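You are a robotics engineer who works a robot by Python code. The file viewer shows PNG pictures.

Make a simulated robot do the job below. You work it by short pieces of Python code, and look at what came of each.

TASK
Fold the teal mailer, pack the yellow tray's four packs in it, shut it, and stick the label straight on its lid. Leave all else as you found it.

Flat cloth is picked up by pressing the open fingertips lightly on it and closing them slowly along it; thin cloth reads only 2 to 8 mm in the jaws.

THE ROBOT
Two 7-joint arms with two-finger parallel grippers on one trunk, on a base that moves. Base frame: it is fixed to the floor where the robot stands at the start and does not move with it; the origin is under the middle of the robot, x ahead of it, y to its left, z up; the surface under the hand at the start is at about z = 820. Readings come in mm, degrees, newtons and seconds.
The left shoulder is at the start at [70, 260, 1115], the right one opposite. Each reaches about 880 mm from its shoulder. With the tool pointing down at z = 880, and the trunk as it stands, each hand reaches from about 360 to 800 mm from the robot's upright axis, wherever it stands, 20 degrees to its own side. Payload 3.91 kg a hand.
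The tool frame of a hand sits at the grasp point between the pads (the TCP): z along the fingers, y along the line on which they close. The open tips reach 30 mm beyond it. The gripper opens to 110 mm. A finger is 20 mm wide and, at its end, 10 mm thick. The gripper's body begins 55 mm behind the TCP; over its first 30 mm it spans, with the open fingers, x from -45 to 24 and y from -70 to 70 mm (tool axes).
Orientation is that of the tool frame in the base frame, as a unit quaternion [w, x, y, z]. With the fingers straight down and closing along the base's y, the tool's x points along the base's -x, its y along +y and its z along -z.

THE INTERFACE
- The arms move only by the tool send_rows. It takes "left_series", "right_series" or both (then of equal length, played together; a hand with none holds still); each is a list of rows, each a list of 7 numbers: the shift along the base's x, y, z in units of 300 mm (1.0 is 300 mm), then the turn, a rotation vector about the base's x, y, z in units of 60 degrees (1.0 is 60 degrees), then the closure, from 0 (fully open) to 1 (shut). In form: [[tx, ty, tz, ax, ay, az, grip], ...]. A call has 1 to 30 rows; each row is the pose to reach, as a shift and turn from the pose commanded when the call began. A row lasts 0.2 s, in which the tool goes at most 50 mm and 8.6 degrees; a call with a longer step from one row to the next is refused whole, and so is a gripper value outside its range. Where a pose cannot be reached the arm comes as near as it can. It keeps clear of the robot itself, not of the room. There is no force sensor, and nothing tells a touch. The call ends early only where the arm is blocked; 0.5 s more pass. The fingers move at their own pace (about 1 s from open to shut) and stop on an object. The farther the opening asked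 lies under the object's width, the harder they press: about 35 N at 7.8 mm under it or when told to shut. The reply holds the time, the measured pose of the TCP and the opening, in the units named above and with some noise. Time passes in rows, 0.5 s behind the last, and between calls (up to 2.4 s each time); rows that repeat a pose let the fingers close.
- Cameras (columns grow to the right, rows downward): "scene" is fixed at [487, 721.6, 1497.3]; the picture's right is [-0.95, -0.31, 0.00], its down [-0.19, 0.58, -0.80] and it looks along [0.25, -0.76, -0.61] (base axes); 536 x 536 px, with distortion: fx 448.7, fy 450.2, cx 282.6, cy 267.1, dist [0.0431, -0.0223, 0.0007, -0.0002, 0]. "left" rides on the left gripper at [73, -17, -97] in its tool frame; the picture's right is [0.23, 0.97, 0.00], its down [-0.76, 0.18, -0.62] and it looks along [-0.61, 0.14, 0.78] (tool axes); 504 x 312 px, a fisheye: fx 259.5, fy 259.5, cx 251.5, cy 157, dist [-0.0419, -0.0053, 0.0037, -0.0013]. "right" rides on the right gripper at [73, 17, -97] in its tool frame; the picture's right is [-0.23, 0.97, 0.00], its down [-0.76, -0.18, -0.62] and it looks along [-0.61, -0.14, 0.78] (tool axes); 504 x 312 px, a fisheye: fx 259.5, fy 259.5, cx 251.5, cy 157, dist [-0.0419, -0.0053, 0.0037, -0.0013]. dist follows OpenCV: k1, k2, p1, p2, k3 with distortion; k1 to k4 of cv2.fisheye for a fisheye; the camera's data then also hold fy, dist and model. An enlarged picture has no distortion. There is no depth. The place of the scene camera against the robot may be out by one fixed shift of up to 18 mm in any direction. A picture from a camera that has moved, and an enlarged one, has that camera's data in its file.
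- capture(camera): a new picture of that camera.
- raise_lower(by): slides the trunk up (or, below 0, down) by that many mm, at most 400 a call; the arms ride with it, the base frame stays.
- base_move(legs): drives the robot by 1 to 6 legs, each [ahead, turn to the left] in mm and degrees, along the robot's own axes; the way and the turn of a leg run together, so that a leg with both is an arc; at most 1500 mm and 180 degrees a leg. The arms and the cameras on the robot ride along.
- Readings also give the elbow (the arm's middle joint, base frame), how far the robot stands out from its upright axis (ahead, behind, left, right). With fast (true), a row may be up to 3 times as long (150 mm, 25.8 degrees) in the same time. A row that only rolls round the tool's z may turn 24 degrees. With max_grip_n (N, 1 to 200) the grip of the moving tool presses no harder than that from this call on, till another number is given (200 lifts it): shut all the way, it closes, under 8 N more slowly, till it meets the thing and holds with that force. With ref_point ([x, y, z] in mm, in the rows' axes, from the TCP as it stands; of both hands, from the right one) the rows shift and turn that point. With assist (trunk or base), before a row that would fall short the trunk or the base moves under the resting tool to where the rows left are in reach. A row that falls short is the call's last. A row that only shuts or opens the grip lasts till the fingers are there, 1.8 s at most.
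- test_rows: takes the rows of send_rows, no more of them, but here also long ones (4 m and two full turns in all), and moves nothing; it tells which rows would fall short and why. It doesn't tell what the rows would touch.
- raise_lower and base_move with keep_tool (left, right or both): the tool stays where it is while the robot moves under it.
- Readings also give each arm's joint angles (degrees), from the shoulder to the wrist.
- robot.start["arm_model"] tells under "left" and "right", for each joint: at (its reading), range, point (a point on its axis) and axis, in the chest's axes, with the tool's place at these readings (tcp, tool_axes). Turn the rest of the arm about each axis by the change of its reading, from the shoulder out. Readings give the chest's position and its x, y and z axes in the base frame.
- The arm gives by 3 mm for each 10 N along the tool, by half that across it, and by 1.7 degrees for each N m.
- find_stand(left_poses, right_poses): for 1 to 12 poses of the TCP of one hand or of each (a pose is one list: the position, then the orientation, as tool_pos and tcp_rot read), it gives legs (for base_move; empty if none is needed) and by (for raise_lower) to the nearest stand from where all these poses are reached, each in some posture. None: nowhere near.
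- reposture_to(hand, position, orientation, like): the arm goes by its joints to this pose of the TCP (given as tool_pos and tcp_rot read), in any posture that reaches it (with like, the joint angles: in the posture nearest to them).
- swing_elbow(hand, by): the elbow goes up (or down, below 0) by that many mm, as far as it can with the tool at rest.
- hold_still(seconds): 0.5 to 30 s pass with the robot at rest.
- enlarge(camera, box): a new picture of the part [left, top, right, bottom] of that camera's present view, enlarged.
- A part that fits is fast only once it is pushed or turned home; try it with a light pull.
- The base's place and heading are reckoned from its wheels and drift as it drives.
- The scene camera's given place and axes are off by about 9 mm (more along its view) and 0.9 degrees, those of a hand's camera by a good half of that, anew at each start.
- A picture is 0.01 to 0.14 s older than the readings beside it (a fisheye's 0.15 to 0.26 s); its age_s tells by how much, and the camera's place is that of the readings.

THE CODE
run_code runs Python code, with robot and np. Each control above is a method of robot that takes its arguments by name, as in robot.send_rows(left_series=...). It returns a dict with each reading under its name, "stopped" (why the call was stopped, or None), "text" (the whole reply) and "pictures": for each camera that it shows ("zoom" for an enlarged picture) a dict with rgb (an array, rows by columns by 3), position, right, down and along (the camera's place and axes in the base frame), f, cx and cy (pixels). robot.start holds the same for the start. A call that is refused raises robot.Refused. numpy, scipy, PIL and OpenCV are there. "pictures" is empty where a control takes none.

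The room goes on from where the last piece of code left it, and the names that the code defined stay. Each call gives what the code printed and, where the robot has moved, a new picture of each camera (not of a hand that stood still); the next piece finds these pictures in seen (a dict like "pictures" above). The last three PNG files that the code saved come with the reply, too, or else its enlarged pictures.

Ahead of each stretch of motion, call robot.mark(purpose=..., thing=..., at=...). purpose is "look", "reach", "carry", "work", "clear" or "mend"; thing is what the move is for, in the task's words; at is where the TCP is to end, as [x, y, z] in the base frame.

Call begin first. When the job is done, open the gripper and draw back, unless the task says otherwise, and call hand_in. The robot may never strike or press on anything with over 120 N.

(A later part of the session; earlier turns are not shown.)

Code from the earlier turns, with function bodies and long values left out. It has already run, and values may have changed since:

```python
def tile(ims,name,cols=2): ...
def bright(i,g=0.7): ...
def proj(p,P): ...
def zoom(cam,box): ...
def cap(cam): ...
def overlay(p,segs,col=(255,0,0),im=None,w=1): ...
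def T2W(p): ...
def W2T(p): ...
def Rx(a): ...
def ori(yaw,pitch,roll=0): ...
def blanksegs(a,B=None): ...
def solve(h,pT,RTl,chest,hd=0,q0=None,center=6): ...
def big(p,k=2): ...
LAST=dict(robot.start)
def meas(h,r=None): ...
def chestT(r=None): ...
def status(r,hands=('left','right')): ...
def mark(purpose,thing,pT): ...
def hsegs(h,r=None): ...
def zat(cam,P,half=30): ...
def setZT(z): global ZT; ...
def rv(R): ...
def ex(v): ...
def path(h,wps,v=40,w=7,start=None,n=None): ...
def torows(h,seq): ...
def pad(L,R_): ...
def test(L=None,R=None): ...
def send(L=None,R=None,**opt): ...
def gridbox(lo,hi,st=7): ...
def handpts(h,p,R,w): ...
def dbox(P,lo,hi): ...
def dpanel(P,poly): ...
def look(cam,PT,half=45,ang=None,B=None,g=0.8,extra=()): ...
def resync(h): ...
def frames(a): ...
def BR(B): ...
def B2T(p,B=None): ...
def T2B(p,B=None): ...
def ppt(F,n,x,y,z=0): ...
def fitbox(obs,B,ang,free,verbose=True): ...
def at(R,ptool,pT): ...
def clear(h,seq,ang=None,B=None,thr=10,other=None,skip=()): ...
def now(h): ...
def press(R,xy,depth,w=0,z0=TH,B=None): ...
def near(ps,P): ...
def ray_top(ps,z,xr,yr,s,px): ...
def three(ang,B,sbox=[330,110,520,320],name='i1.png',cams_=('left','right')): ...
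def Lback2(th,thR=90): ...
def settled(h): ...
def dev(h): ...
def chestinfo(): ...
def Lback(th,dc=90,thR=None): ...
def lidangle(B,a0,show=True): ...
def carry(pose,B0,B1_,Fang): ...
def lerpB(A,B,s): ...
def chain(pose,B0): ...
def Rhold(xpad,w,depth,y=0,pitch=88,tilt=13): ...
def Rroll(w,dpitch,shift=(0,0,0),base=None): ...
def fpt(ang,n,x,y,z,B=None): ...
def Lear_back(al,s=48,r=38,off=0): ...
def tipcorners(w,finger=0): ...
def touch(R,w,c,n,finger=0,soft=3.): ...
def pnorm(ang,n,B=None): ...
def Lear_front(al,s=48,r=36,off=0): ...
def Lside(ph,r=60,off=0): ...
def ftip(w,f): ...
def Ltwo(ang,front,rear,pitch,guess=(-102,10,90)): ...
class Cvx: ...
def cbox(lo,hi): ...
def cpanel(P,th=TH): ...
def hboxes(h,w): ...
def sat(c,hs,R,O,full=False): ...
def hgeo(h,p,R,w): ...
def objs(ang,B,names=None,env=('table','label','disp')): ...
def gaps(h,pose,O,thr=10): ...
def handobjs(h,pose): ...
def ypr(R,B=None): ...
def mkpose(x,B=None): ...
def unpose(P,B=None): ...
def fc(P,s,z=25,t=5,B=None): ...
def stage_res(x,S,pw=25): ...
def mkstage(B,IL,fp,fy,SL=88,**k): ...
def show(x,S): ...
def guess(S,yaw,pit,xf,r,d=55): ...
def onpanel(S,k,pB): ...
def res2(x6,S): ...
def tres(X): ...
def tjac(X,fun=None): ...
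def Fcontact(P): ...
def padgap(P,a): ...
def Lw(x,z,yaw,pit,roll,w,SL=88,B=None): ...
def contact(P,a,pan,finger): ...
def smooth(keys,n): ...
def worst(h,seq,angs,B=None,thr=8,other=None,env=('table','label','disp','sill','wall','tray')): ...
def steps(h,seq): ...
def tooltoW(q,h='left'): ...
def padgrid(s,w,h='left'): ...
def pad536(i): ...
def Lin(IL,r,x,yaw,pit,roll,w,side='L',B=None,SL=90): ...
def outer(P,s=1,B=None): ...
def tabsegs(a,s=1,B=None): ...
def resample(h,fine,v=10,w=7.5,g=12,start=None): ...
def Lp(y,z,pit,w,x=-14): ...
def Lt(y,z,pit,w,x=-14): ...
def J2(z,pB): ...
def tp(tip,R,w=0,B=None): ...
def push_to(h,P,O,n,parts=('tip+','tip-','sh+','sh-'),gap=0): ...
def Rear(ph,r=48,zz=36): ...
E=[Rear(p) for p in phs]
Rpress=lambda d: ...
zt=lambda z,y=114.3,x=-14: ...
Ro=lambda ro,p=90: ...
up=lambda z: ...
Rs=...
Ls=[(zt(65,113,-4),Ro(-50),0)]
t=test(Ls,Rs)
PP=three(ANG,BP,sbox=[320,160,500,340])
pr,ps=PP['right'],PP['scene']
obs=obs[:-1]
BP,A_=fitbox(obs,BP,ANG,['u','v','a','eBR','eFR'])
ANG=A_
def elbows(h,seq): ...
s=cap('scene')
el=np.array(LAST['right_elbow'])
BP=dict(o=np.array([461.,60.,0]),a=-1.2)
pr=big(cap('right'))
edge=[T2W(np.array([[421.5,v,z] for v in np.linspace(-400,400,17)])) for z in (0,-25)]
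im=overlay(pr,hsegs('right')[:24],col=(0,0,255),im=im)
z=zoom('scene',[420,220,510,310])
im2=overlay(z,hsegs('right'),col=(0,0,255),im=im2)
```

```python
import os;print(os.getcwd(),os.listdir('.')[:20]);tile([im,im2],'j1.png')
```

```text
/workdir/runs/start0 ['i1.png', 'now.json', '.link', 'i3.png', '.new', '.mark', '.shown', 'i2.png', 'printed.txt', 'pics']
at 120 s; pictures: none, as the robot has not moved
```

View /workdir/runs/start0/j1.png

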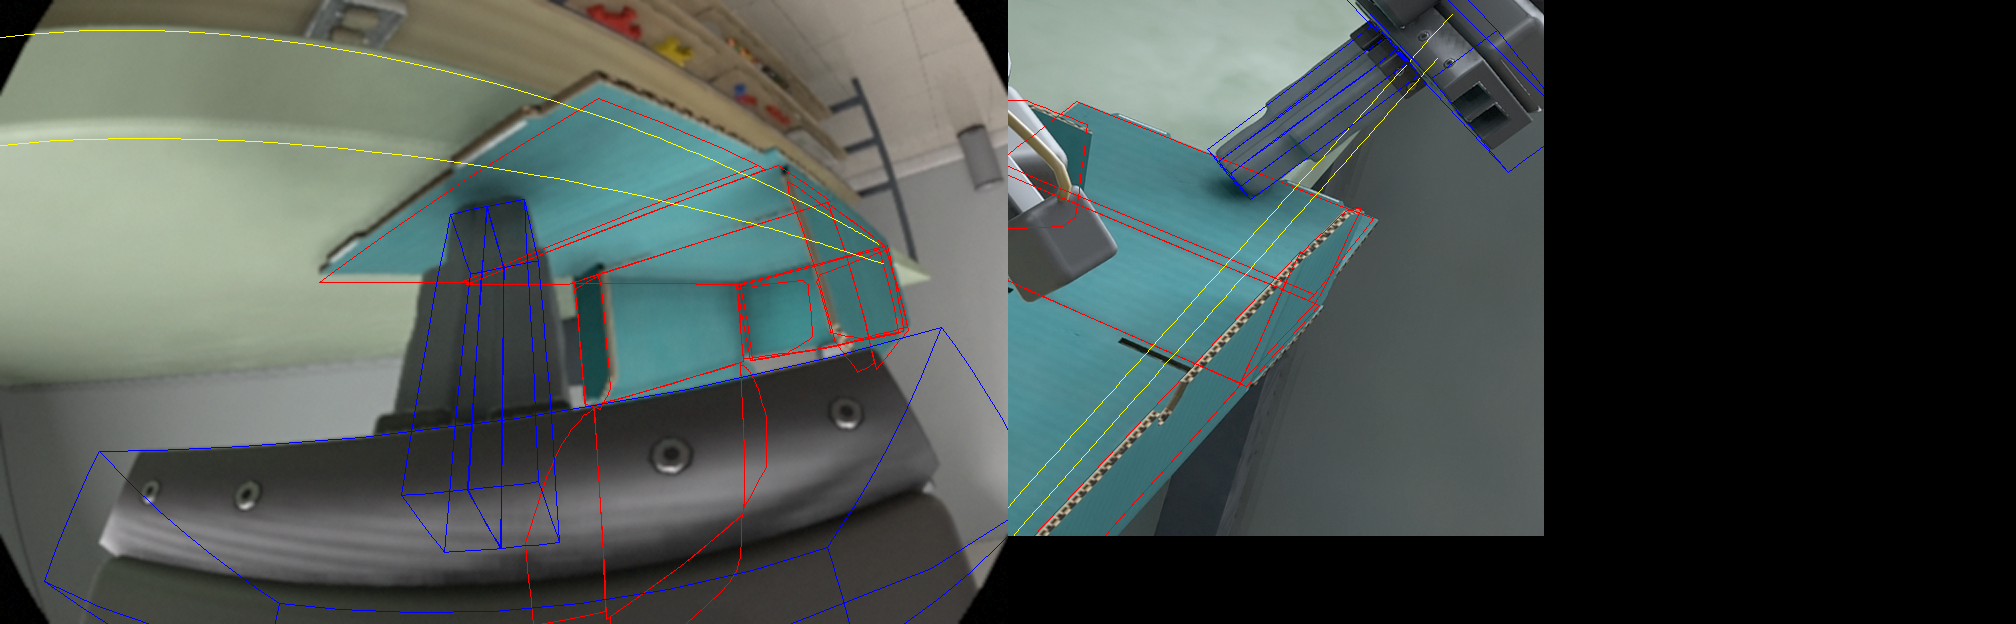

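```python
ANG.update(eBR=49,eFR=0)
Re=ori(-90,77,0);pL,RL,_=now('left')[0]
Ls=path('left',[(pL+[0,0,24],RL,0,14),tp((-15,40,108),ori(-90,84,-28),40),tp((-45,-130,104),ori(-90,78,-4),86),tp((-51,-191,88),Re,86),tp((-52,-193,45),Re,86,)+(26,),tp((-46,-193,16),Re,86)+(20,),tp((-12,-193,13),Re,86)+(14,),tp((-2,-170,11),Re,86)+(14,),tp((0,-108,10),Re,86)+(16,),tp((0,-102,5.5),Re,86)+(8,),tp((0,-102,-1.5),Re,86)+(6,)],v=42,w=7)
steps('left',Ls);print([round(P[2]) for P in Ls])
worst('left',Ls[:17],ANG,other=now('right'),thr=12);print([ (i,fc(P,0,30,0).round().tolist()) for i,P in enumerate(Ls)][10:]);print(test(Ls,None))
def Rside(ph,r=58,gap=0):
    a=dict(ANG,SR=ph);R=BR(BP)@ori(np.interp(ph,[0,25,85],[25,30,52]),np.interp(ph,[0,25,60,85],[8,10,20,28]),0);x=np.interp(ph,[0,22,55,85],[-57,-57,-48,-42])
    c=fpt(a,'SR',x,-117.3-r,-12);n=pnorm(a,'SR');return push_to('right',(c-30*R[:,2],R,0),objs(a,BP,('SR',),env=())['SR'],n,gap=gap)
phs=[0,12,25,40,55,70,84];S_=[Rside(p) for p in phs]
for p,P in zip(phs,S_): print(p,fc(P,0,30,0).round(),gaps('right',P,{**objs(dict(ANG,SR=p,eBR=130,eFR=130),BP),**handobjs('left',Ls[-1])},16))
print(gaps('left',Ls[-1],objs(dict(ANG,SR=84,eBR=133,eFR=133),BP),14))
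pR,RR,_=now('right')[0]
Rs=path('right',[(pR+[-2,-2,16],RR,0,10),tp((-70,-232,22),ori(38,30,0)),tp((-104,-205,2),ori(28,14,0)),tp((-96,-180,-20),ori(25,8,0))+(20,),(Rside(0,gap=4)[0],S_[0][1],0,16)]+[P+(11,) for P in S_[1:]],v=28,w=6)
print(len(Rs));worst('right',Rs[:11],dict(ANG,eBR=133,eFR=133),thr=12);print(elbows('right',Rs)[::3].round())
```

```text
max step 46.7 8.4
[0, 0, 6, 19, 33, 45, 59, 72, 82, 86, 86, 86, 86, 86, 86, 86, 86, 86, 86, 86, 86, 86, 86, 86, 86, 86]
left 17 rows {'tip+:SL': (7.1, 0), 'tip-:SL': (7.1, 0), 'tip+:spL': (5.4, 0), 'tip-:spL': (5.4, 0), 'tip+:IL': (6.9, 0), 'tip-:IL': (6.9, 0), 'sh-:eFR': (-5.4, 15), 'tip-:eFR': (-3.0, 15), 'tip+:SR': (8.3, 16), 'tip-:SR': (8.3, 16), 'tip+:spR': (9.2, 16), 'sh+:eBR': (9.4, 16), 'tip-:spR': (9.2, 16), 'tip+:IR': (10.6, 16), 'tip-:IR': (10.6, 16), 'tip+:table': (11.3, 16)}
[(10, [-50.0, -179.0, 95.0]), (11, [-51.0, -192.0, 79.0]), (12, [-52.0, -193.0, 53.0]), (13, [-51.0, -193.0, 30.0]), (14, [-46.0, -193.0, 16.0]), (15, [-34.0, -193.0, 14.0]), (16, [-18.0, -193.0, 14.0]), (17, [-9.0, -191.0, 13.0]), (18, [-3.0, -178.0, 11.0]), (19, [-1.0, -163.0, 11.0]), (20, [-1.0, -147.0, 11.0]), (21, [-0.0, -130.0, 11.0]), (22, [-0.0, -115.0, 10.0]), (23, [0.0, -106.0, 9.0]), (24, [-0.0, -102.0, 4.0]), (25, [-0.0, -102.0, -2.0])]
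every row is in reach
0 [ -57. -175.  -13.] {'tip+:SR': 0.5, 'sh+:SR': 0.2, 'tip-:SR': 0.5, 'sh-:SR': 0.0, 'tip+:spR': 5.4, 'sh+:spR': 5.4, 'tip-:spR': 0.5, 'sh-:spR': 0.2, 'tip+:IR': 11.0, 'sh+:IR': 11.0, 'tip-:IR': 1.7, 'sh-:IR': -0.1, 'tip-:table': 15.8}
12 [ -57. -177.   -0.] {'tip+:SR': 0.0, 'sh+:SR': 0.8, 'tip-:SR': 1.7, 'sh-:SR': 1.5, 'tip+:spR': 2.3, 'sh+:spR': 2.5, 'tip-:spR': 2.2, 'sh-:spR': 2.5, 'tip+:IR': 7.8, 'sh+:IR': 7.8, 'tip-:IR': 3.2, 'sh-:IR': 3.0}
25 [ -56. -176.   13.] {'tip+:SR': 0.0, 'sh+:SR': 1.8, 'tip-:SR': 3.7, 'sh-:SR': 4.8, 'tip+:spR': 4.0, 'sh+:spR': 4.4, 'tip-:spR': 4.6, 'sh-:spR': 4.8, 'tip+:IR': 6.3, 'sh+:IR': 6.1, 'tip-:IR': 6.3, 'sh-:IR': 6.1}
40 [ -52. -171.   27.] {'tip+:SR': -0.0, 'sh+:SR': 0.7, 'tip-:SR': 5.2, 'sh-:SR': 9.0, 'tip+:spR': 4.0, 'sh+:spR': 4.0, 'tip-:spR': 7.3, 'sh-:spR': 9.0, 'tip+:IR': 7.8, 'sh+:IR': 7.2, 'tip-:IR': 9.0, 'sh-:IR': 9.0}
55 [ -48. -163.   41.] {'tip+:SR': -0.0, 'sh+:SR': 3.5, 'tip-:SR': 6.2, 'sh-:SR': 14.2, 'tip+:spR': 5.1, 'sh+:spR': 3.5, 'tip-:spR': 8.6, 'sh-:spR': 13.4, 'tip+:IR': 8.0, 'sh+:IR': 6.4, 'tip-:IR': 11.5, 'sh-:IR': 13.4}
70 [ -45. -150.   51.] {'tip+:SR': 0.0, 'sh+:SR': 7.9, 'tip-:SR': 6.5, 'tip+:spR': 5.0, 'sh+:spR': 6.9, 'tip-:spR': 8.5, 'tip+:IR': 9.0, 'sh+:IR': 6.9, 'tip-:IR': 12.5}
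84 [ -42. -136.   58.] {'tip+:SR': -0.0, 'sh+:SR': 12.0, 'tip-:SR': 6.2, 'tip+:spR': 4.2, 'sh+:spR': 10.4, 'tip-:spR': 7.6, 'tip+:IR': 8.9, 'sh+:IR': 10.4, 'tip-:IR': 12.4}
{'tip+:floor': -6.7, 'tip-:floor': -6.7, 'tip-:eFR': -5.2, 'sh-:eFR': -14.6, 'bs-:eFR': 4.0, 'rail:eFR': 11.0, 'tip+:eBR': -5.2, 'sh+:eBR': -14.2, 'bs+:eBR': 3.8, 'rail:eBR': 10.8, 'tip+:SR': 4.2, 'sh+:SR': 11.1, 'tip-:SR': 4.2, 'sh-:SR': 11.1, 'body:IR': 4.1, 'tip+:table': -3.7, 'tip-:table': 5.4}
22
right 11 rows {'tip+:IR': (8.1, 0), 'tip-:IR': (8.1, 0), 'tip+:table': (11.1, 0), 'tip-:table': (11.1, 0), 'tip+:SR': (9.6, 10), 'tip-:SR': (9.0, 10), 'tip-:spR': (9.7, 10)}
[[ 207. -529.  339.   22.   57.  -78.  111.   -2.  -22.   46.    0.]
 [ 152. -523.  315.    8.   56.  -78.  113.   23.  -17.   34.    0.]
 [  83. -469.  259.   -7.   44.  -78.  102.   48.    2.   25.    0.]
 [  62. -385.  208.  -10.   29.  -75.   82.   56.   17.   30.    0.]
 [  87. -387.  207.   -6.   30.  -74.   83.   53.   13.   30.    0.]
 [ 106. -434.  232.   -3.   38.  -77.   96.   47.    7.   27.    0.]
 [ 146. -475.  264.    5.   45.  -80.  108.   33.   -5.   26.    0.]
 [ 191. -488.  285.   15.   48.  -82.  114.   18.  -17.   31.    0.]]
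at 120 s; pictures: scene
```

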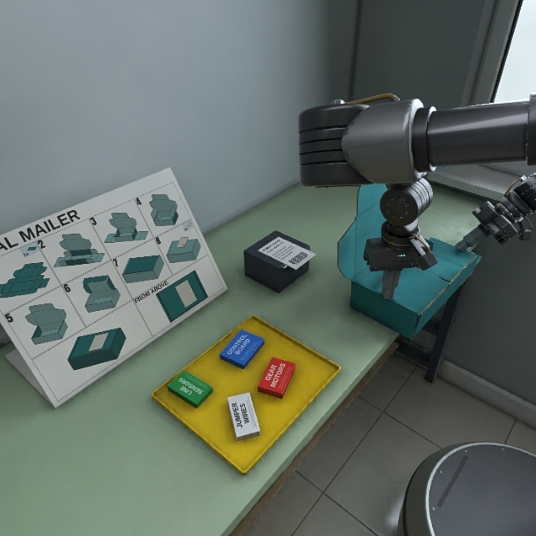

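```python
mark('reach','teal mailer: right ears',Ls[-1][0])
r=robot.swing_elbow(hand='right',by=-85);status(r)
Ls=path('left',[(pL+[0,0,24],RL,0,14),tp((-15,40,108),ori(-90,84,-28),40),tp((-45,-130,104),ori(-90,78,-4),86),tp((-51,-191,88),Re,86),tp((-52,-193,45),Re,86,)+(26,),tp((-46,-193,17),Re,86)+(20,),tp((-12,-193,14),Re,86)+(14,),tp((-2,-170,12),Re,86)+(14,),tp((0,-125,11),Re,64)+(16,),tp((0,-104,10),Re,64)+(12,),tp((0,-102,5.5),Re,64)+(8,),tp((0,-102,-1.5),Re,64)+(6,)],v=42,w=7)
print([round(P[2]) for P in Ls])
r=send(Ls[:14],None);print(chestinfo())
PP=three(ANG,BP,sbox=[340,160,520,340])
```

```text
t 121.9 stopped None chest [ 43.7  33.9 549. ] -0.6
 l tcp [459.  172.2 102.9] w 0.0 el [474. 391. 453.] q [76, 20, -110, 107, -70, -20, 137] dev [ 1.  -0.8  7.9] [ 0.3 -0.4  0.3]
 r tcp [ 429.6 -198.5   30.2] w 0.1 el [  99. -455.  245.] q [-8, 39, -23, 108, -35, -24, 30] dev [-0.2  0.3  3.3] [ 0.1 -0.2 -0.1]
[0, 0, 6, 18, 32, 43, 56, 70, 81, 86, 86, 86, 86, 86, 86, 86, 86, 86, 86, 86, 80, 70, 64, 64, 64, 64, 64]
t 125.2 stopped None chest [ 45.2  34.7 548.7] -0.6
 l tcp [ 405.1 -124.8   66.7] w 85.3 el [444. 153. 409.] q [69, -17, -112, 77, -56, -17, 91] dev [-0.4  0.3 -0.5] [ 0.  -0.1  0.3]
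(array([ 45.2,  34.7, 548.7]), array([  -0.5,   -0.1, 1000. ]), [56.5, 17.2, -22.5])
at 125 s; pictures: scene, left, i1.png
```

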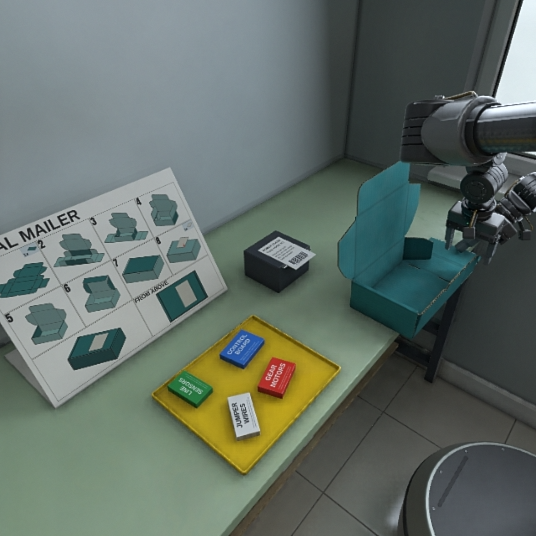

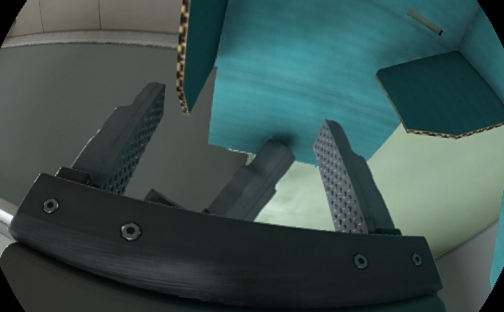

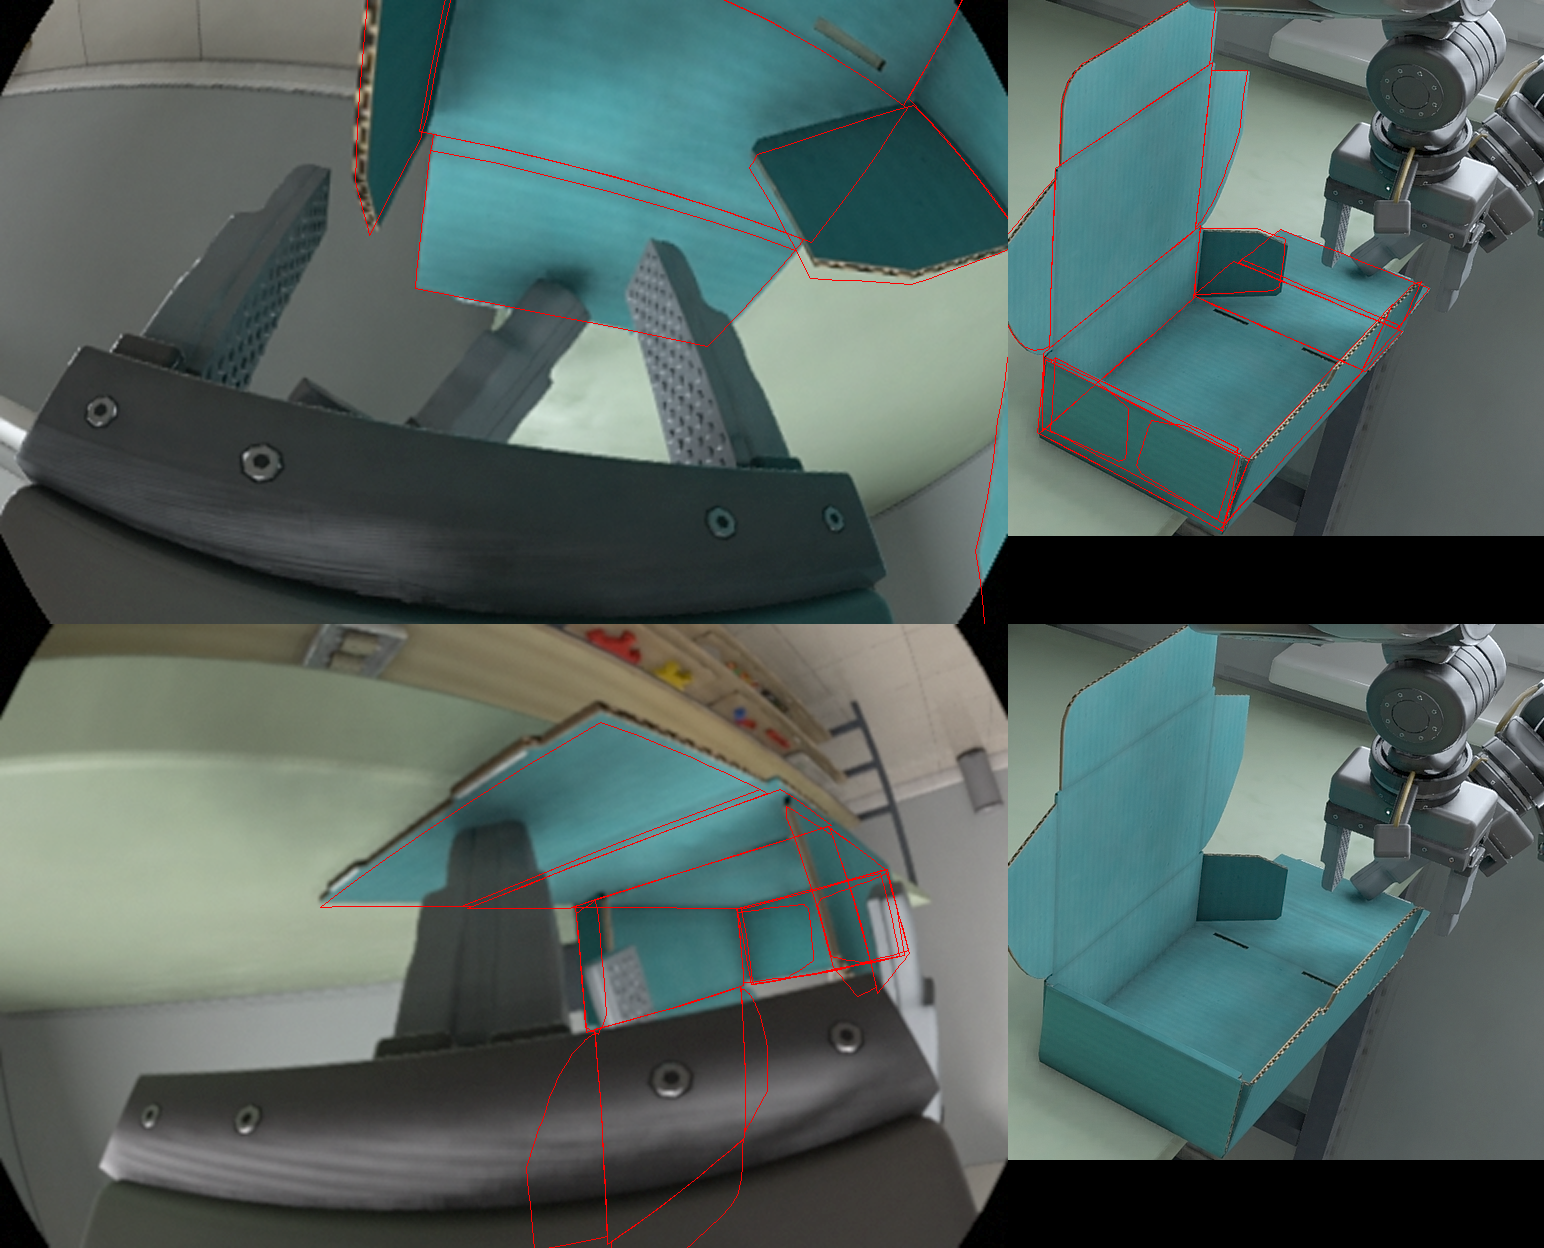

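```python
mark('work','teal mailer: right ears in',Ls[-1][0])
r=send(Ls[14:],None);status(r);print(chestinfo());ANG.update(eBR=135,eFR=135)
PP=three(ANG,BP,sbox=[340,160,520,340])
```

```text
t 128.1 stopped None chest [ 44.1  34.5 550.6] -0.6
 l tcp [461.1 -35.3  33.1] w 64.4 el [459. 236. 390.] q [67, -4, -112, 78, -52, -16, 78] dev [ 2.1 -0.   5.3] [ 0.1 -0.1  0.3]
t 128.1 stopped None chest [ 44.1  34.5 550.6] -0.6
 l tcp [461.1 -35.3  33.1] w 64.4 el [459. 236. 390.] q [67, -4, -112, 78, -52, -16, 78] dev [ 2.1 -0.   5.3] [ 0.1 -0.1  0.3]
 r tcp [ 430.7 -198.9   31.2] w 0.1 el [  97. -455.  250.] q [-8, 39, -23, 108, -35, -24, 30] dev [ 0.9 -0.2  4.3] [ 0.1 -0.3 -0.1]
(array([ 44.1,  34.5, 550.6]), array([  -1.6,    0.1, 1000. ]), [56.6, 17.2, -22.5])
at 128 s; pictures: scene, left, i1.png
```

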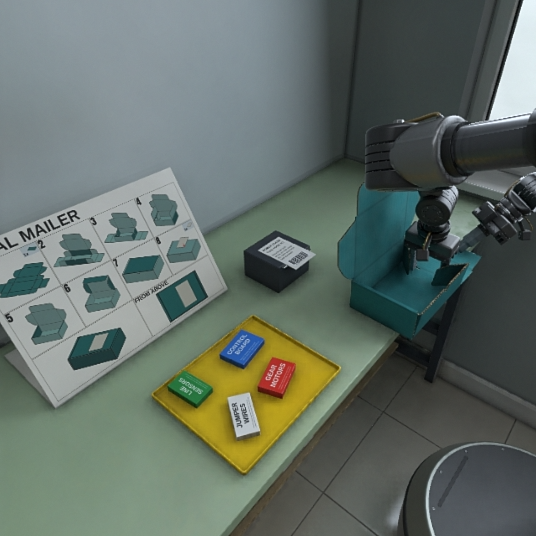

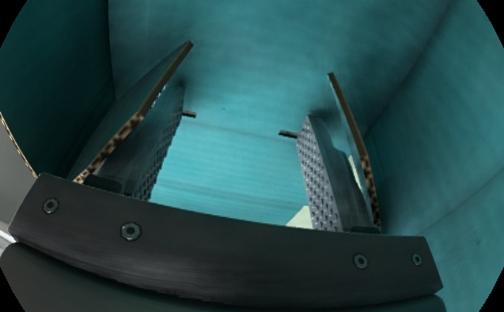

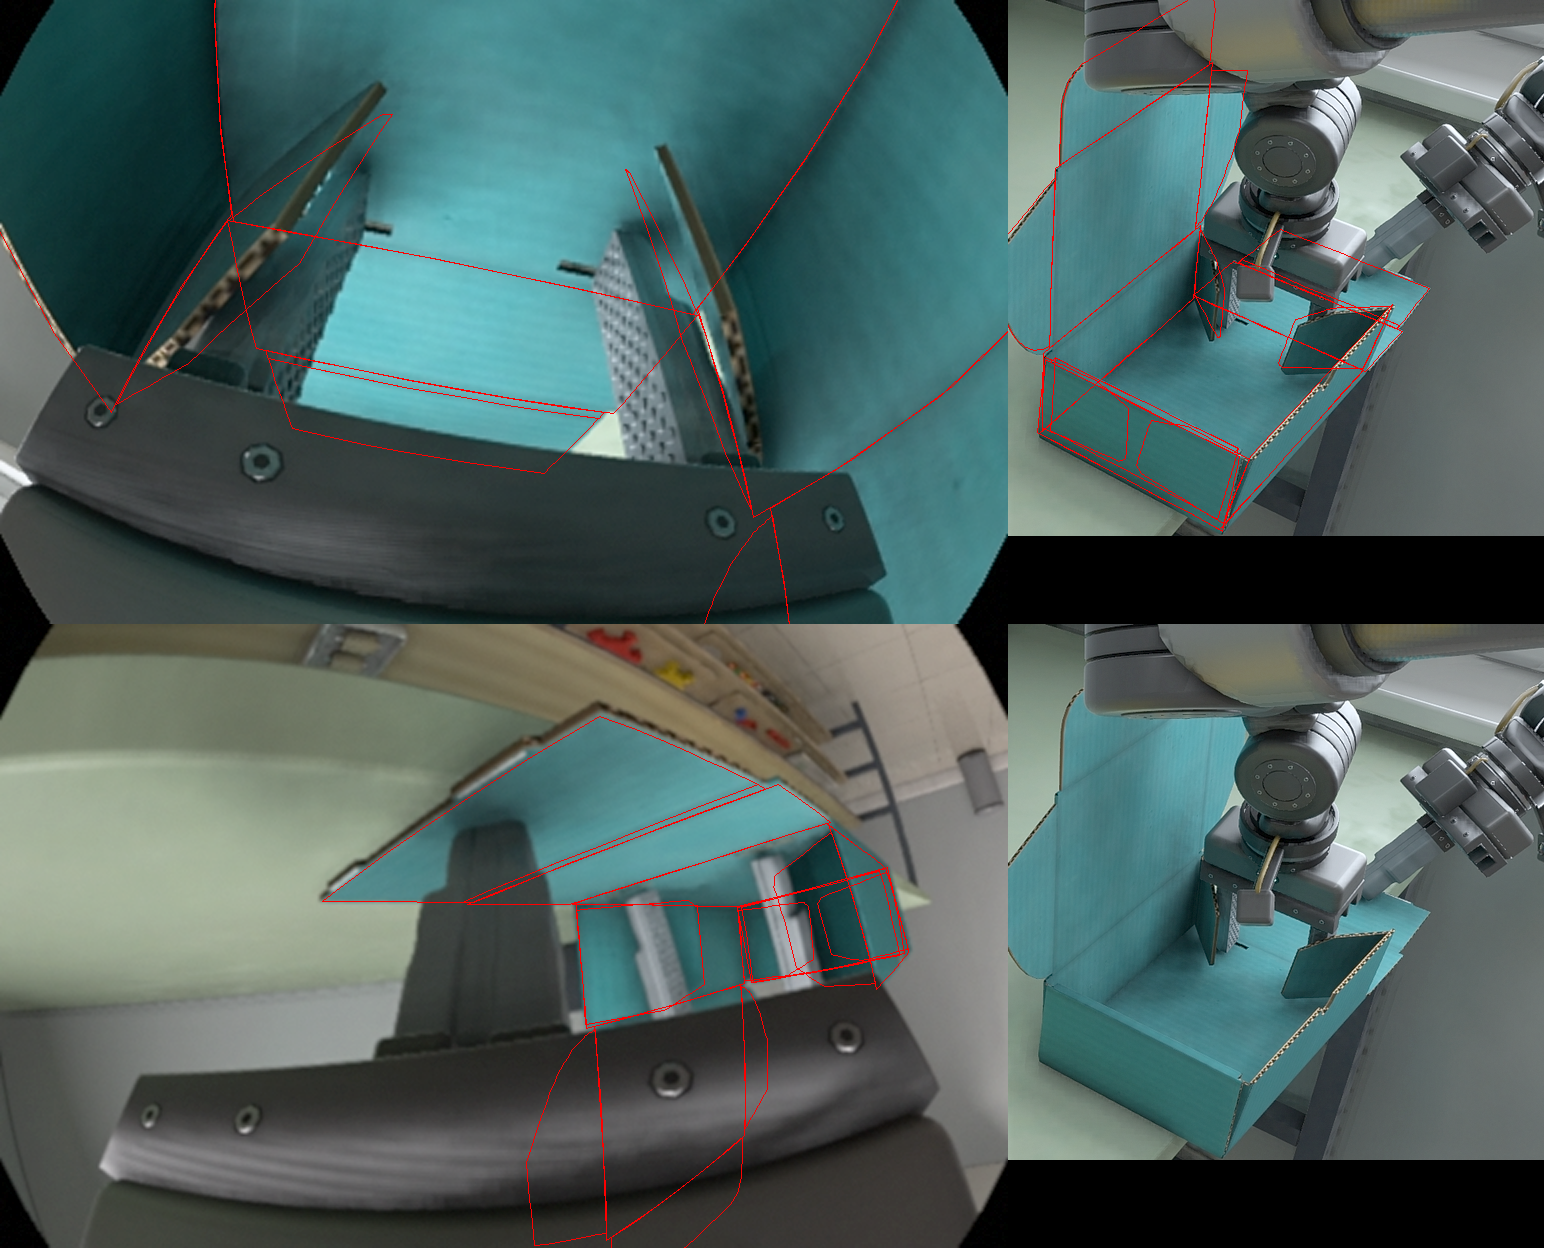

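```python
ANG.update(eBR=142,eFR=142)
def Redge(th,w=0,back=0,B=None):
    B=B or BP;M=Rx(-th);R0=ori(25,0,90);c=np.array([0,-117.3,1.5]);tip=np.array([-50,-117.3-64,1.5])-back*R0[:,2]
    R=BR(B)@M@R0;return B2T(M@(tip-c)+c,B)-30*R[:,2],R,w
Lfl=tp((0,15,-2),ori(-90,75,0),50);Lnow=now('left')[0]
for th in (0,30,55,70,80,88):
    P=Redge(th,3);a=dict(ANG,SR=th) if th<=55 else dict(ANG,SR=th,eBR=90,eFR=90)
    print(th,ypr(P[1]).round(),{k:v for k,v in gaps('right',P,{**objs(a,BP),**handobjs('left',Lnow if th<=55 else Lfl)},14).items() if k.split(':')[1] not in('SR','spR','IR')})
def Rin(IL,r,x,yaw,pit,roll,w,SL=89):
    R=BR(BP)@ori(yaw,pit,roll);a={'SR':SL,'IR':IL}
    return touch(R,w,fpt(a,'IR',x,-(194.7+r),-2.0),pnorm(a,'IR'),-1,2.),R,w
keysR=[(0,0,-5,-48,5,25,1,30),(2,0,18,-46,14,26,-3,46),(5,3,38,-41,35,32,-18,62),(9,12,44,-35,60,41,-48,76),(13,40,46,-32,78,49,-74,78),(17,85,46,-32,87,57,-86,72),(21,128,46,-32,90,66,-90,51),(24,154,46,-32,90,76,-90,31)]
K=smooth(keysR,16)
for k in K:
    P=Rin(*k);print(k.round(),fc(P,1,30).round(),{a:b for a,b in gaps('right',P,{**objs(dict(ANG,SR=89,IR=k[0],eBR=90,eFR=90),BP),**handobjs('left',Lfl)},12).items() if a!='tip-:IR'})
pR,RR,_=now('right')[0]
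Ra=path('right',[(pR+[-2,-2,16],RR,0,10),tp((-62,-232,24),ori(40,27,32),20),tp((-100,-212,10),ori(30,9,70),36),Redge(0,36,back=48),Redge(0,36,back=20)+(14,),Redge(0,36)+(12,)],v=26,w=7.5)
worst('right',Ra,ANG,other=[Lnow],thr=12)
full=Ra+[Redge(t) for t in range(8,89,8)]+[Rin(*k) for k in K]+[tp((-32,-114,27),ori(90,90,-90))]
print(elbows('right',full)[::4].round());print(test(None,full))
```

```text
0 [25. -0. 90.] {'tip+:table': 10.3, 'tip-:table': 10.3}
30 [22. 12. 62.] {}
55 [15. 20. 38.] {}
70 [ 9. 23. 22.] {'sh+:F': 9.6, 'tip+:eFR': 9.5, 'sh+:eFR': 7.0}
80 [ 5. 25. 11.] {'tip+:F': 5.6, 'sh+:F': -1.9, 'tip+:eFR': -0.3, 'sh+:eFR': -2.9, 'tip-:eFR': 12.5}
88 [ 1. 25.  2.] {'tip+:F': 5.5, 'sh+:F': -3.2, 'tip-:F': 7.1, 'sh-:F': 7.1, 'tip+:eFR': -5.4, 'sh+:eFR': -4.1, 'tip-:eFR': 4.9, 'sh-:eFR': 5.2}
[  0.  13. -47.  11.  26.  -2.  43.] [-58. -75.  86.] {'tip+:F': 11.4, 'tip-:eFR': 8.1, 'tip-:SR': 5.3, 'tip-:spR': 2.7, 'sh-:spR': 8.7, 'sh-:IR': 4.0}
[  0.  26. -45.  20.  27.  -7.  52.] [-70. -71.  92.] {'tip+:F': 11.0, 'tip-:spR': 10.0, 'sh-:IR': 6.8}
[  2.  36. -42.  32.  31. -15.  60.] [-84. -75.  93.] {'sh-:IR': 9.9}
[  5.  40. -39.  42.  34. -25.  66.] [-96. -86.  87.] {'tip+:F': 12.0}
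[  8.  43. -37.  51.  38. -37.  73.] [-103. -105.   77.] {}
[ 12.  44. -35.  60.  41. -48.  76.] [-101. -126.   69.] {}
[ 20.  45. -33.  68.  44. -59.  77.] [ -89. -142.   64.] {}
[ 31.  46. -32.  74.  47. -69.  78.] [ -72. -150.   60.] {}
[ 45.  46. -32.  79.  50. -76.  78.] [ -59. -149.   57.] {}
[ 61.  46. -32.  83.  53. -81.  76.] [ -51. -141.   52.] {}
[ 79.  46. -32.  86.  56. -85.  73.] [ -44. -135.   44.] {'tip+:SR': 9.5}
[ 96.  46. -32.  88.  59. -87.  69.] [ -39. -131.   37.] {'tip+:eFR': 9.9, 'tip+:SR': 6.2}
[113.  46. -32.  89.  62. -89.  60.] [ -34. -127.   30.] {'tip+:eFR': 6.9, 'tip+:SR': 3.4}
[128.  46. -32.  90.  66. -90.  51.] [ -32. -126.   26.] {'tip+:eFR': 5.5, 'tip+:SR': 2.1, 'sh+:SR': 10.7, 'sh-:IR': 10.7}
[142.  46. -32.  90.  71. -90.  42.] [ -32. -126.   24.] {'tip+:eFR': 5.1, 'tip+:SR': 1.6, 'sh+:SR': 8.6, 'sh-:IR': 7.7}
[154.  46. -32.  90.  76. -90.  31.] [ -32. -125.   24.] {'tip+:eFR': 3.9, 'sh+:eFR': 9.2, 'tip+:SR': 0.5, 'sh+:SR': 5.4, 'sh-:IR': 5.2}
right 24 rows {'tip+:IR': (6.3, 0), 'tip-:IR': (0.8, 9), 'tip+:table': (9.3, 0), 'tip-:table': (9.3, 0), 'sh-:IR': (11.9, 8)}
[[  99. -461.  253.   -8.   40.  -23.  109.  -35.  -24.   32.    0.]
 [  54. -451.  252.  -17.   38.  -18.  111.  -28.  -18.   35.    0.]
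 [ -21. -405.  245.  -29.   29.  -13.  109.  -19.   -5.   47.    0.]
 [ -61. -358.  241.  -34.   21.  -10.  103.  -16.   10.   59.    0.]
 [ -68. -303.  227.  -34.   12.   -8.   92.  -16.   28.   73.    0.]
 [ -47. -271.  210.  -30.    7.   -6.   84.  -18.   36.   82.    0.]
 [ -38. -265.  205.  -28.    7.   -8.   89.  -15.   26.   77.    0.]
 [ -70. -251.  220.  -34.    5.  -13.  107.   -4.    0.   48.    0.]
 [ -82. -175.  229.  -36.   -6.  -20.  114.   12.  -12.    4.    0.]
 [ -72. -212.  220.  -34.    0.  -26.  123.   10.  -28.  -23.    0.]
 [ 129. -443.  240.   -2.   38.  -36.  127.  -38.  -37.   -9.    0.]
 [ 272. -421.  266.   26.   35.  -49.  115.  -66.  -28.  -31.    0.]
 [ 325. -368.  269.   34.   26.  -59.  105.  -76.  -35.  -37.    0.]]
right hand would fall short: row 28, 29, 30 (row 28: the arm would meet the other arm; short by 9.0 mm and 4.0 degrees; the last pose is in reach with the trunk moved by -250.0 mm; with assist the robot looks for a place from which the rows are in reach)
at 128 s; pictures: scene
```

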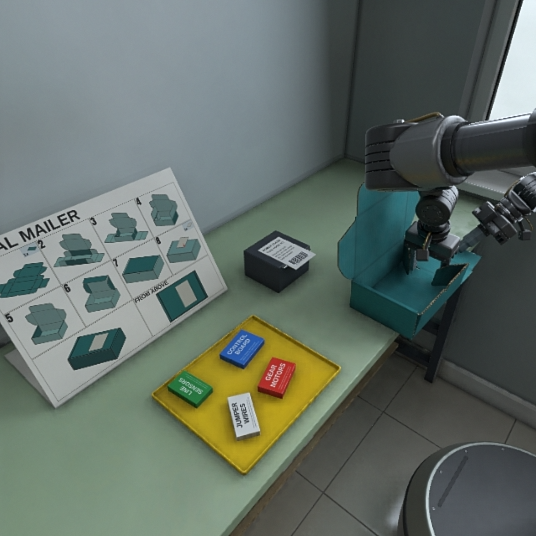

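```python
def Redge(th,w=0,back=0,B=None):
    B=B or BP;M=Rx(-th);R0=ori(25,0,90);c=np.array([0,-117.3,1.5]);tip=np.array([-49,-117.3-65.5,1.5])-back*R0[:,2]
    R=BR(B)@M@R0;return B2T(M@(tip-c)+c,B)-30*R[:,2],R,w
Ra=path('right',[(pR+[-3,-2,16],RR,0,12),tp((-66,-230,28),ori(40,27,34),18),tp((-102,-212,15),ori(30,9,70),34),Redge(0,36,back=46),Redge(0,36,back=20)+(16,),Redge(0,36)+(14,)],v=30,w=8)
worst('right',Ra,ANG,other=[Lnow],thr=12);t=test(None,Ra);print(t);assert 'every row' in t
mark('reach','teal mailer: right side wall',Ra[-1][0])
r=send(None,Ra);status(r)
PP=three(ANG,BP,sbox=[390,200,520,330],cams_=('right',))
```

```text
right 24 rows {'tip+:IR': (7.0, 0), 'tip-:IR': (6.4, 9), 'tip+:table': (10.0, 0), 'tip-:table': (9.3, 23)}
every row is in reach
t 134.0 stopped None chest [ 44.3  34.4 550.3] -0.6
 r tcp [ 380.7 -135.6    0.6] w 36.0 el [ -22. -263.  199.] q [-26, 6, -7, 82, -18, 33, 82] dev [ 0.  -1.7 -0.9] [0.1 0.  0. ]
t 134.0 stopped None chest [ 44.3  34.4 550.3] -0.6
 l tcp [461.2 -35.2  33. ] w 64.4 el [458. 238. 392.] q [67, -4, -112, 78, -52, -16, 78] dev [2.2 0.  5.2] [ 0.1 -0.1  0.3]
 r tcp [ 380.7 -135.6    0.6] w 36.0 el [ -22. -263.  199.] q [-26, 6, -7, 82, -18, 33, 82] dev [ 0.  -1.7 -0.9] [0.1 0.  0. ]
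at 134 s; pictures: scene, right, i1.png
```

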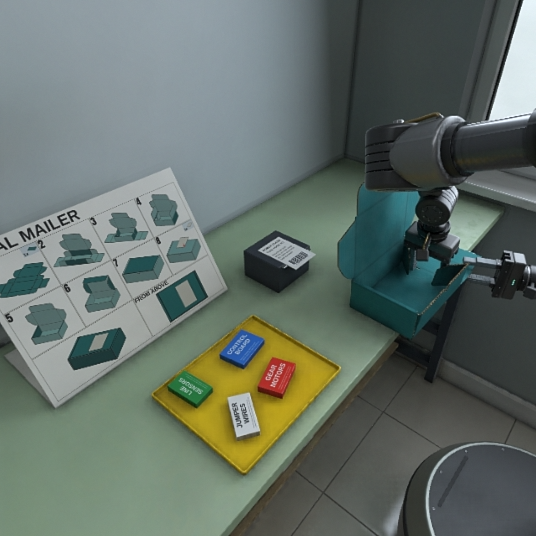

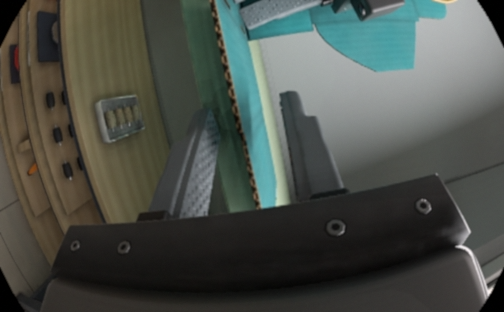

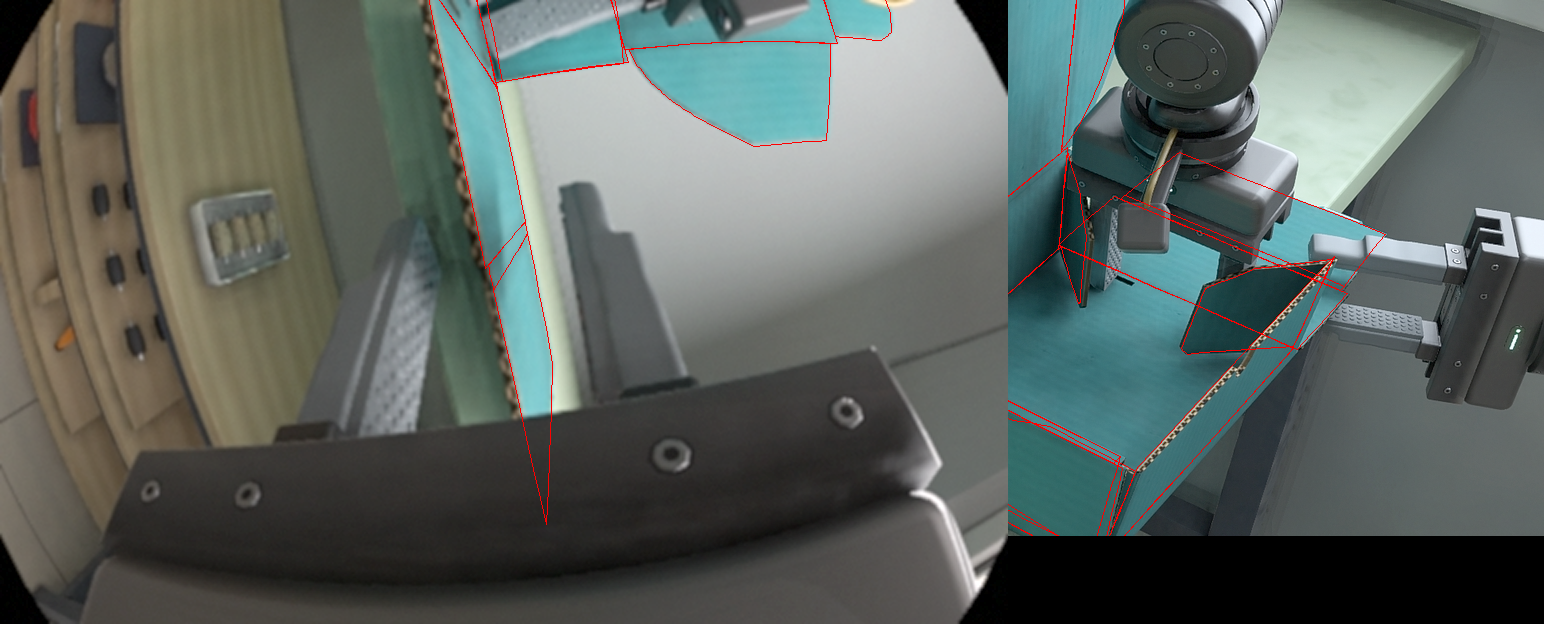

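```python
resync('right')
Rs=[Redge(0,0),Redge(0,0)]+[Redge(t) for t in (4,10,17,24,31,38,45,51,56)]
mark('work','teal mailer: right side wall up',Rs[-1][0])
r=send(None,[Redge(0,0)]);r=send(None,Rs[2:])
Ls=path('left',[tp((0,-103,8),Re,56)+(10,),tp((0,-105,40),Re,44)+(18,),tp((0,-104,78),Re,44)+(20,),tp((0,-60,88),ori(-90,76,0),44),tp((0,5,60),ori(-90,75,0),50),tp((0,15,14),ori(-90,75,0),50)+(22,),tp((0,15,-3.5),ori(-90,75,0),50)+(8,)],v=32)
worst('left',Ls,dict(ANG,SR=56,eBR=90,eFR=90),other=now('right'),thr=8);t=test(Ls,None);print(t);assert 'every row' in t
mark('reach','teal mailer: floor',Ls[-1][0])
r=send(Ls,None);status(r);ANG.update(SR=56,eBR=86,eFR=86)
PP=three(ANG,BP,sbox=[340,160,520,340])
```

```text
t 134.9 stopped None chest [ 44.5  34.3 550.3] -0.6
 r tcp [ 381.2 -131.8    2.3] w 2.7 el [ -25. -261.  199.] q [-26, 6, -7, 83, -18, 33, 82] dev [0.4 2.  0.8] [-0.1 -0.   0.2]
t 137.2 stopped None chest [ 45.7  33.7 551.9] -0.6
 r tcp [381.6 -97.2  66.2] w 2.7 el [ -77. -215.  220.] q [-35, 0, -16, 113, 3, -10, 27] dev [ 0.1  2.2 -0.2] [-0.5  0.3  0.2]
left 13 rows {'tip+:floor': (-9.1, 12), 'tip-:floor': (-9.1, 12), 'tip-:eFR': (-1.9, 2), 'sh-:eFR': (3.0, 2), 'tip+:eBR': (-1.9, 2), 'sh+:eBR': (3.0, 2), 'tip+:SR': (7.3, 0), 'tip-:SR': (7.3, 0), 'tip+:table': (-6.1, 12), 'tip-:table': (-6.1, 12)}
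every row is in reach
t 140.2 stopped None chest [ 46.   33.5 549.5] -0.6
 l tcp [461.8  81.   33.6] w 50.5 el [458. 363. 396.] q [67, 15, -112, 94, -47, -19, 71] dev [ 0.3 -1.8  8.1] [-0.2 -0.   0.1]
t 140.2 stopped None chest [ 46.   33.5 549.5] -0.6
 l tcp [461.8  81.   33.6] w 50.5 el [458. 363. 396.] q [67, 15, -112, 94, -47, -19, 71] dev [ 0.3 -1.8  8.1] [-0.2 -0.   0.1]
 r tcp [384.1 -96.   65. ] w 2.7 el [ -73. -218.  220.] q [-35, 0, -16, 112, 3, -9, 27] dev [ 2.7  3.3 -1.4] [-0.2  0.1 -0. ]
at 140 s; pictures: scene, right, left, i1.png
```

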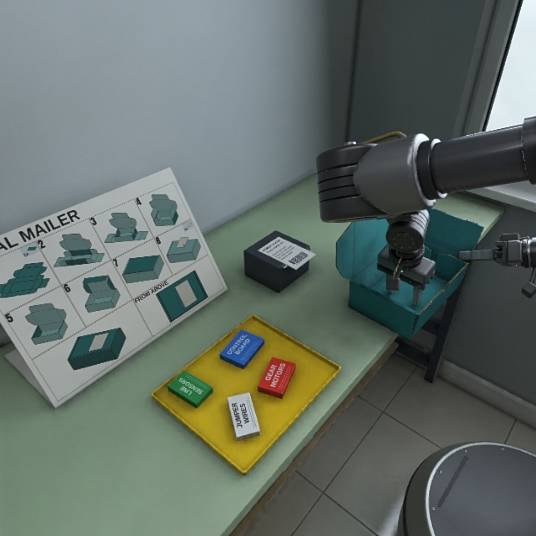

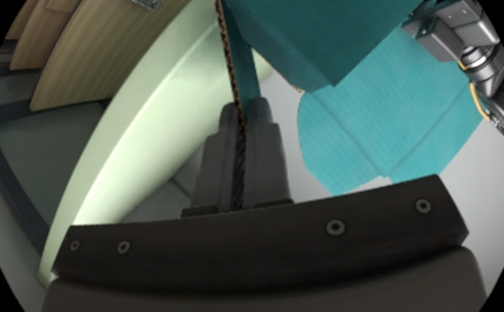

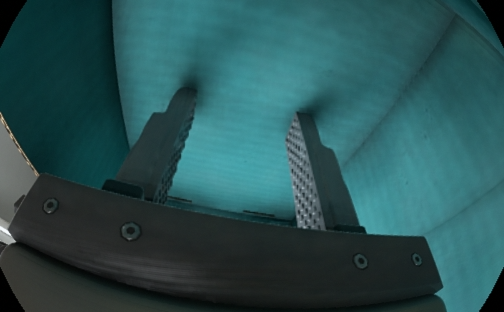

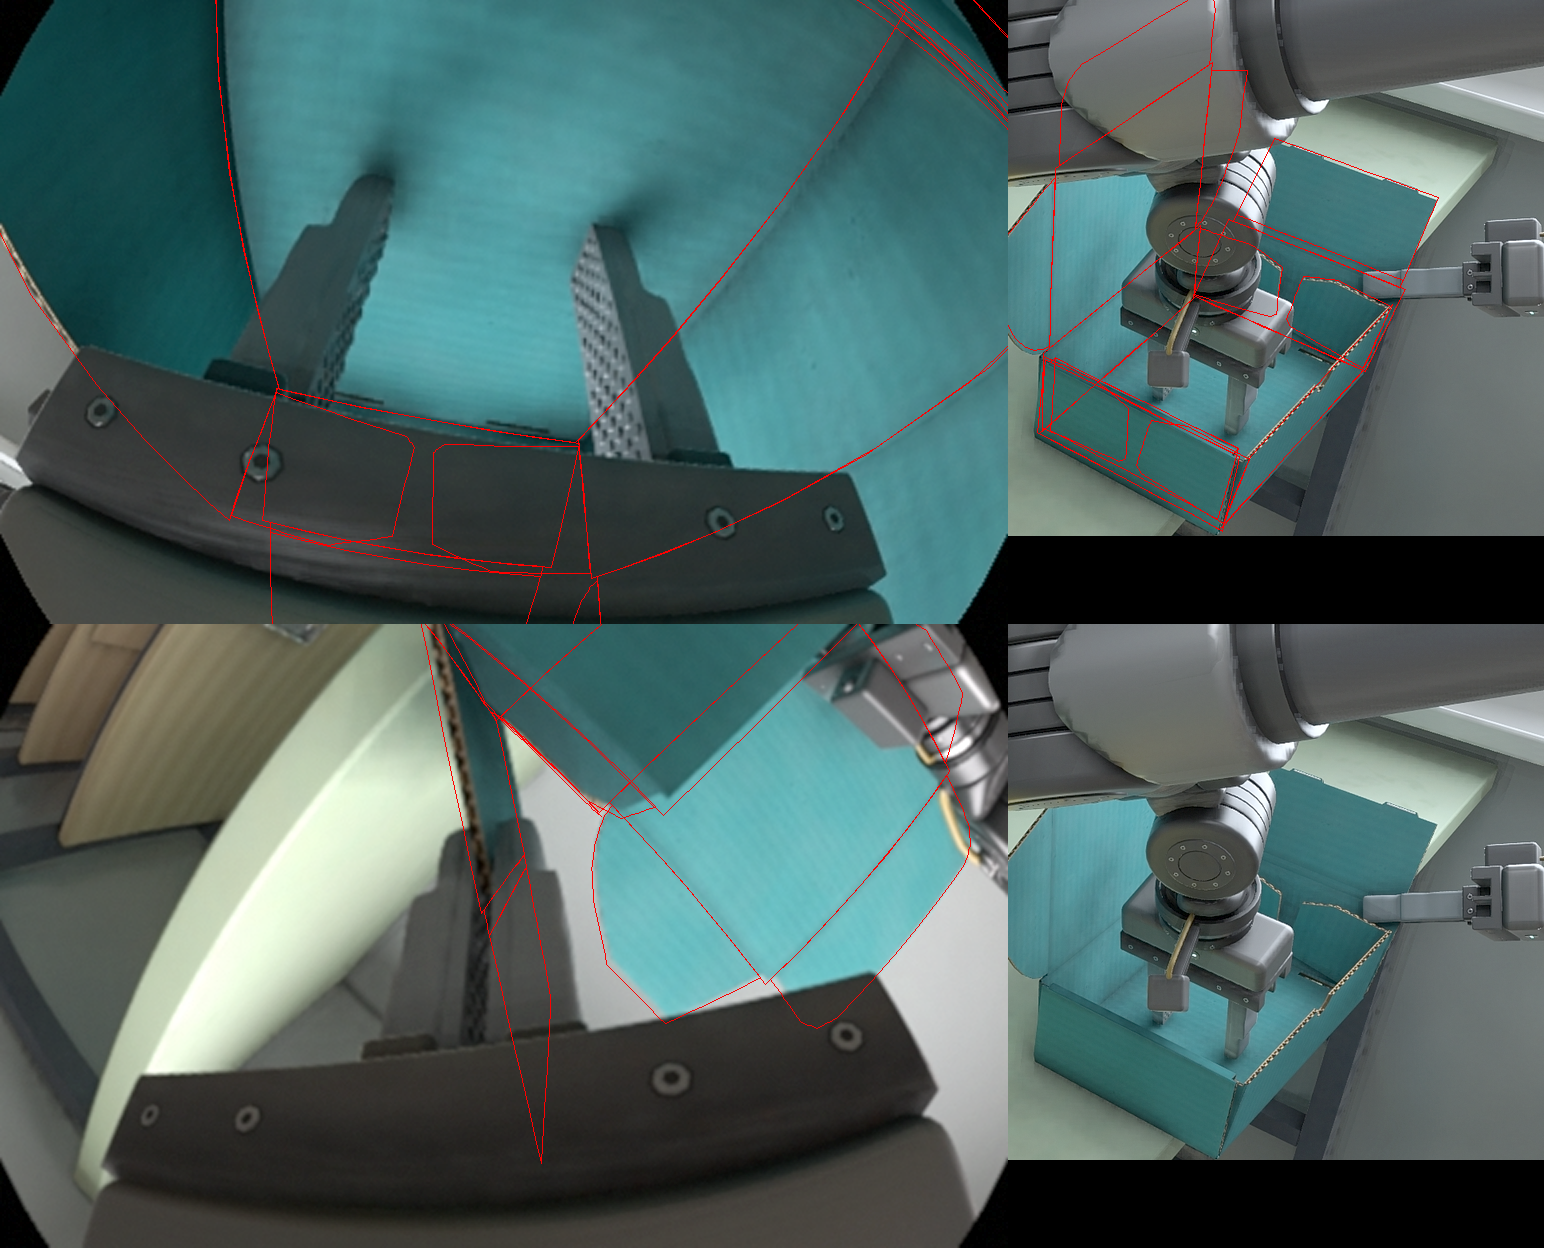

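```python
BP=dict(o=np.array([462.8,62.6,0]),a=-1.2);resync('right');print(unpose(now('right')[0]).round(1),unpose(Redge(56)).round(1),unpose(Redge(76)).round(1))
keysR=[(0,0,-12,-49,6.5,24.3,15.4,3,76),(1.5,0,-4,-49,8,25,12,20,79),(3.5,0,18,-46,15,26,2,42,85),(6,3,38,-41,35,32,-18,62,89),(10,12,44,-35,60,41,-48,76,89.5),(14,40,46,-32,78,49,-74,78,90),(18,88,46,-32,87,58,-86,72,90),(22,130,46,-32,90,68,-90,49,90),(25,154,46,-32,90,77,-90,31,90)]
Kf=smooth(keysR,150);print(unpose(Rin(*keysR[0][1:])).round(1))
R1=[Redge(t) for t in (61,67,72.5,76)]
R2,idx=resample('right',[Rin(*k) for k in Kf],v=11,w=7.8,g=11,start=Redge(76,3));Rs=R1+R2;steps('right',Rs);print(len(Rs),[round(P[2]) for P in Rs])
worst('right',R2,[dict(ANG,SR=Kf[i][-1],IR=Kf[i][0],eBR=90,eFR=90) for i in idx],other=now('left'),thr=7)
t=test(None,Rs);print(t);print(elbows('right',Rs)[::3].round())
```

```text
[ -75.3 -160.3   65.    14.5   20.7   36.5    0. ] [ -76.2 -161.    66.3   14.6   20.5   36.7    0. ] [ -76.2 -136.2   77.4    6.4   24.2   15.4    0. ]
[ -75.3 -136.6   76.8    6.5   24.3   15.4    3. ]
max step 10.8 7.6
32 [0, 0, 0, 0, 14, 25, 35, 43, 49, 54, 57, 61, 61, 67, 67, 72, 72, 75, 75, 75, 75, 75, 75, 75, 75, 75, 75, 71, 63, 53, 42, 31]
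right 28 rows {'sh+:F': (4.1, 0), 'tip+:eFR': (-6.9, 0), 'sh+:eFR': (2.9, 0), 'tip-:SR': (0.7, 0), 'sh-:SR': (1.3, 0), 'tip-:spR': (0.6, 0), 'sh-:spR': (1.2, 0), 'tip-:IR': (-1.0, 8), 'sh-:IR': (1.1, 0), 'tip+:SR': (0.5, 27), 'sh+:SR': (5.4, 27)}
right hand would fall short: row 27, 28, 29, 30 (row 27: the arm would meet the robot's body; short by 3.0 mm and 118.0 degrees; another posture of the arm reaches the last pose; with assist the robot looks for a place from which the rows are in reach)
[[ -79. -204.  224.  -35.   -2.  -17.  114.    6.  -11.   20.    0.]
 [ -80. -159.  231.  -36.   -9.  -21.  114.   14.  -13.   -2.    0.]
 [ -80. -169.  229.  -36.   -7.  -24.  119.   14.  -20.  -14.    0.]
 [ -63. -232.  215.  -32.    3.  -26.  125.    6.  -32.  -21.    0.]
 [ -13. -318.  205.  -25.   16.  -27.  128.   -7.  -41.  -17.    0.]
 [  60. -396.  214.  -14.   29.  -31.  128.  -24.  -42.  -10.    0.]
 [ 132. -438.  235.   -2.   37.  -35.  127.  -39.  -38.   -9.    0.]
 [ 193. -448.  251.   10.   39.  -40.  123.  -52.  -32.  -16.    0.]
 [ 254. -430.  261.   22.   36.  -46.  117.  -63.  -29.  -27.    0.]
 [ 303. -391.  263.   30.   29.  -53.  110.  -72.  -32.  -35.    0.]
 [ 347. -349.  275.   38.   23.  -63.  103.  -81.  -38.  -30.    0.]]
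at 140 s; pictures: scene
```

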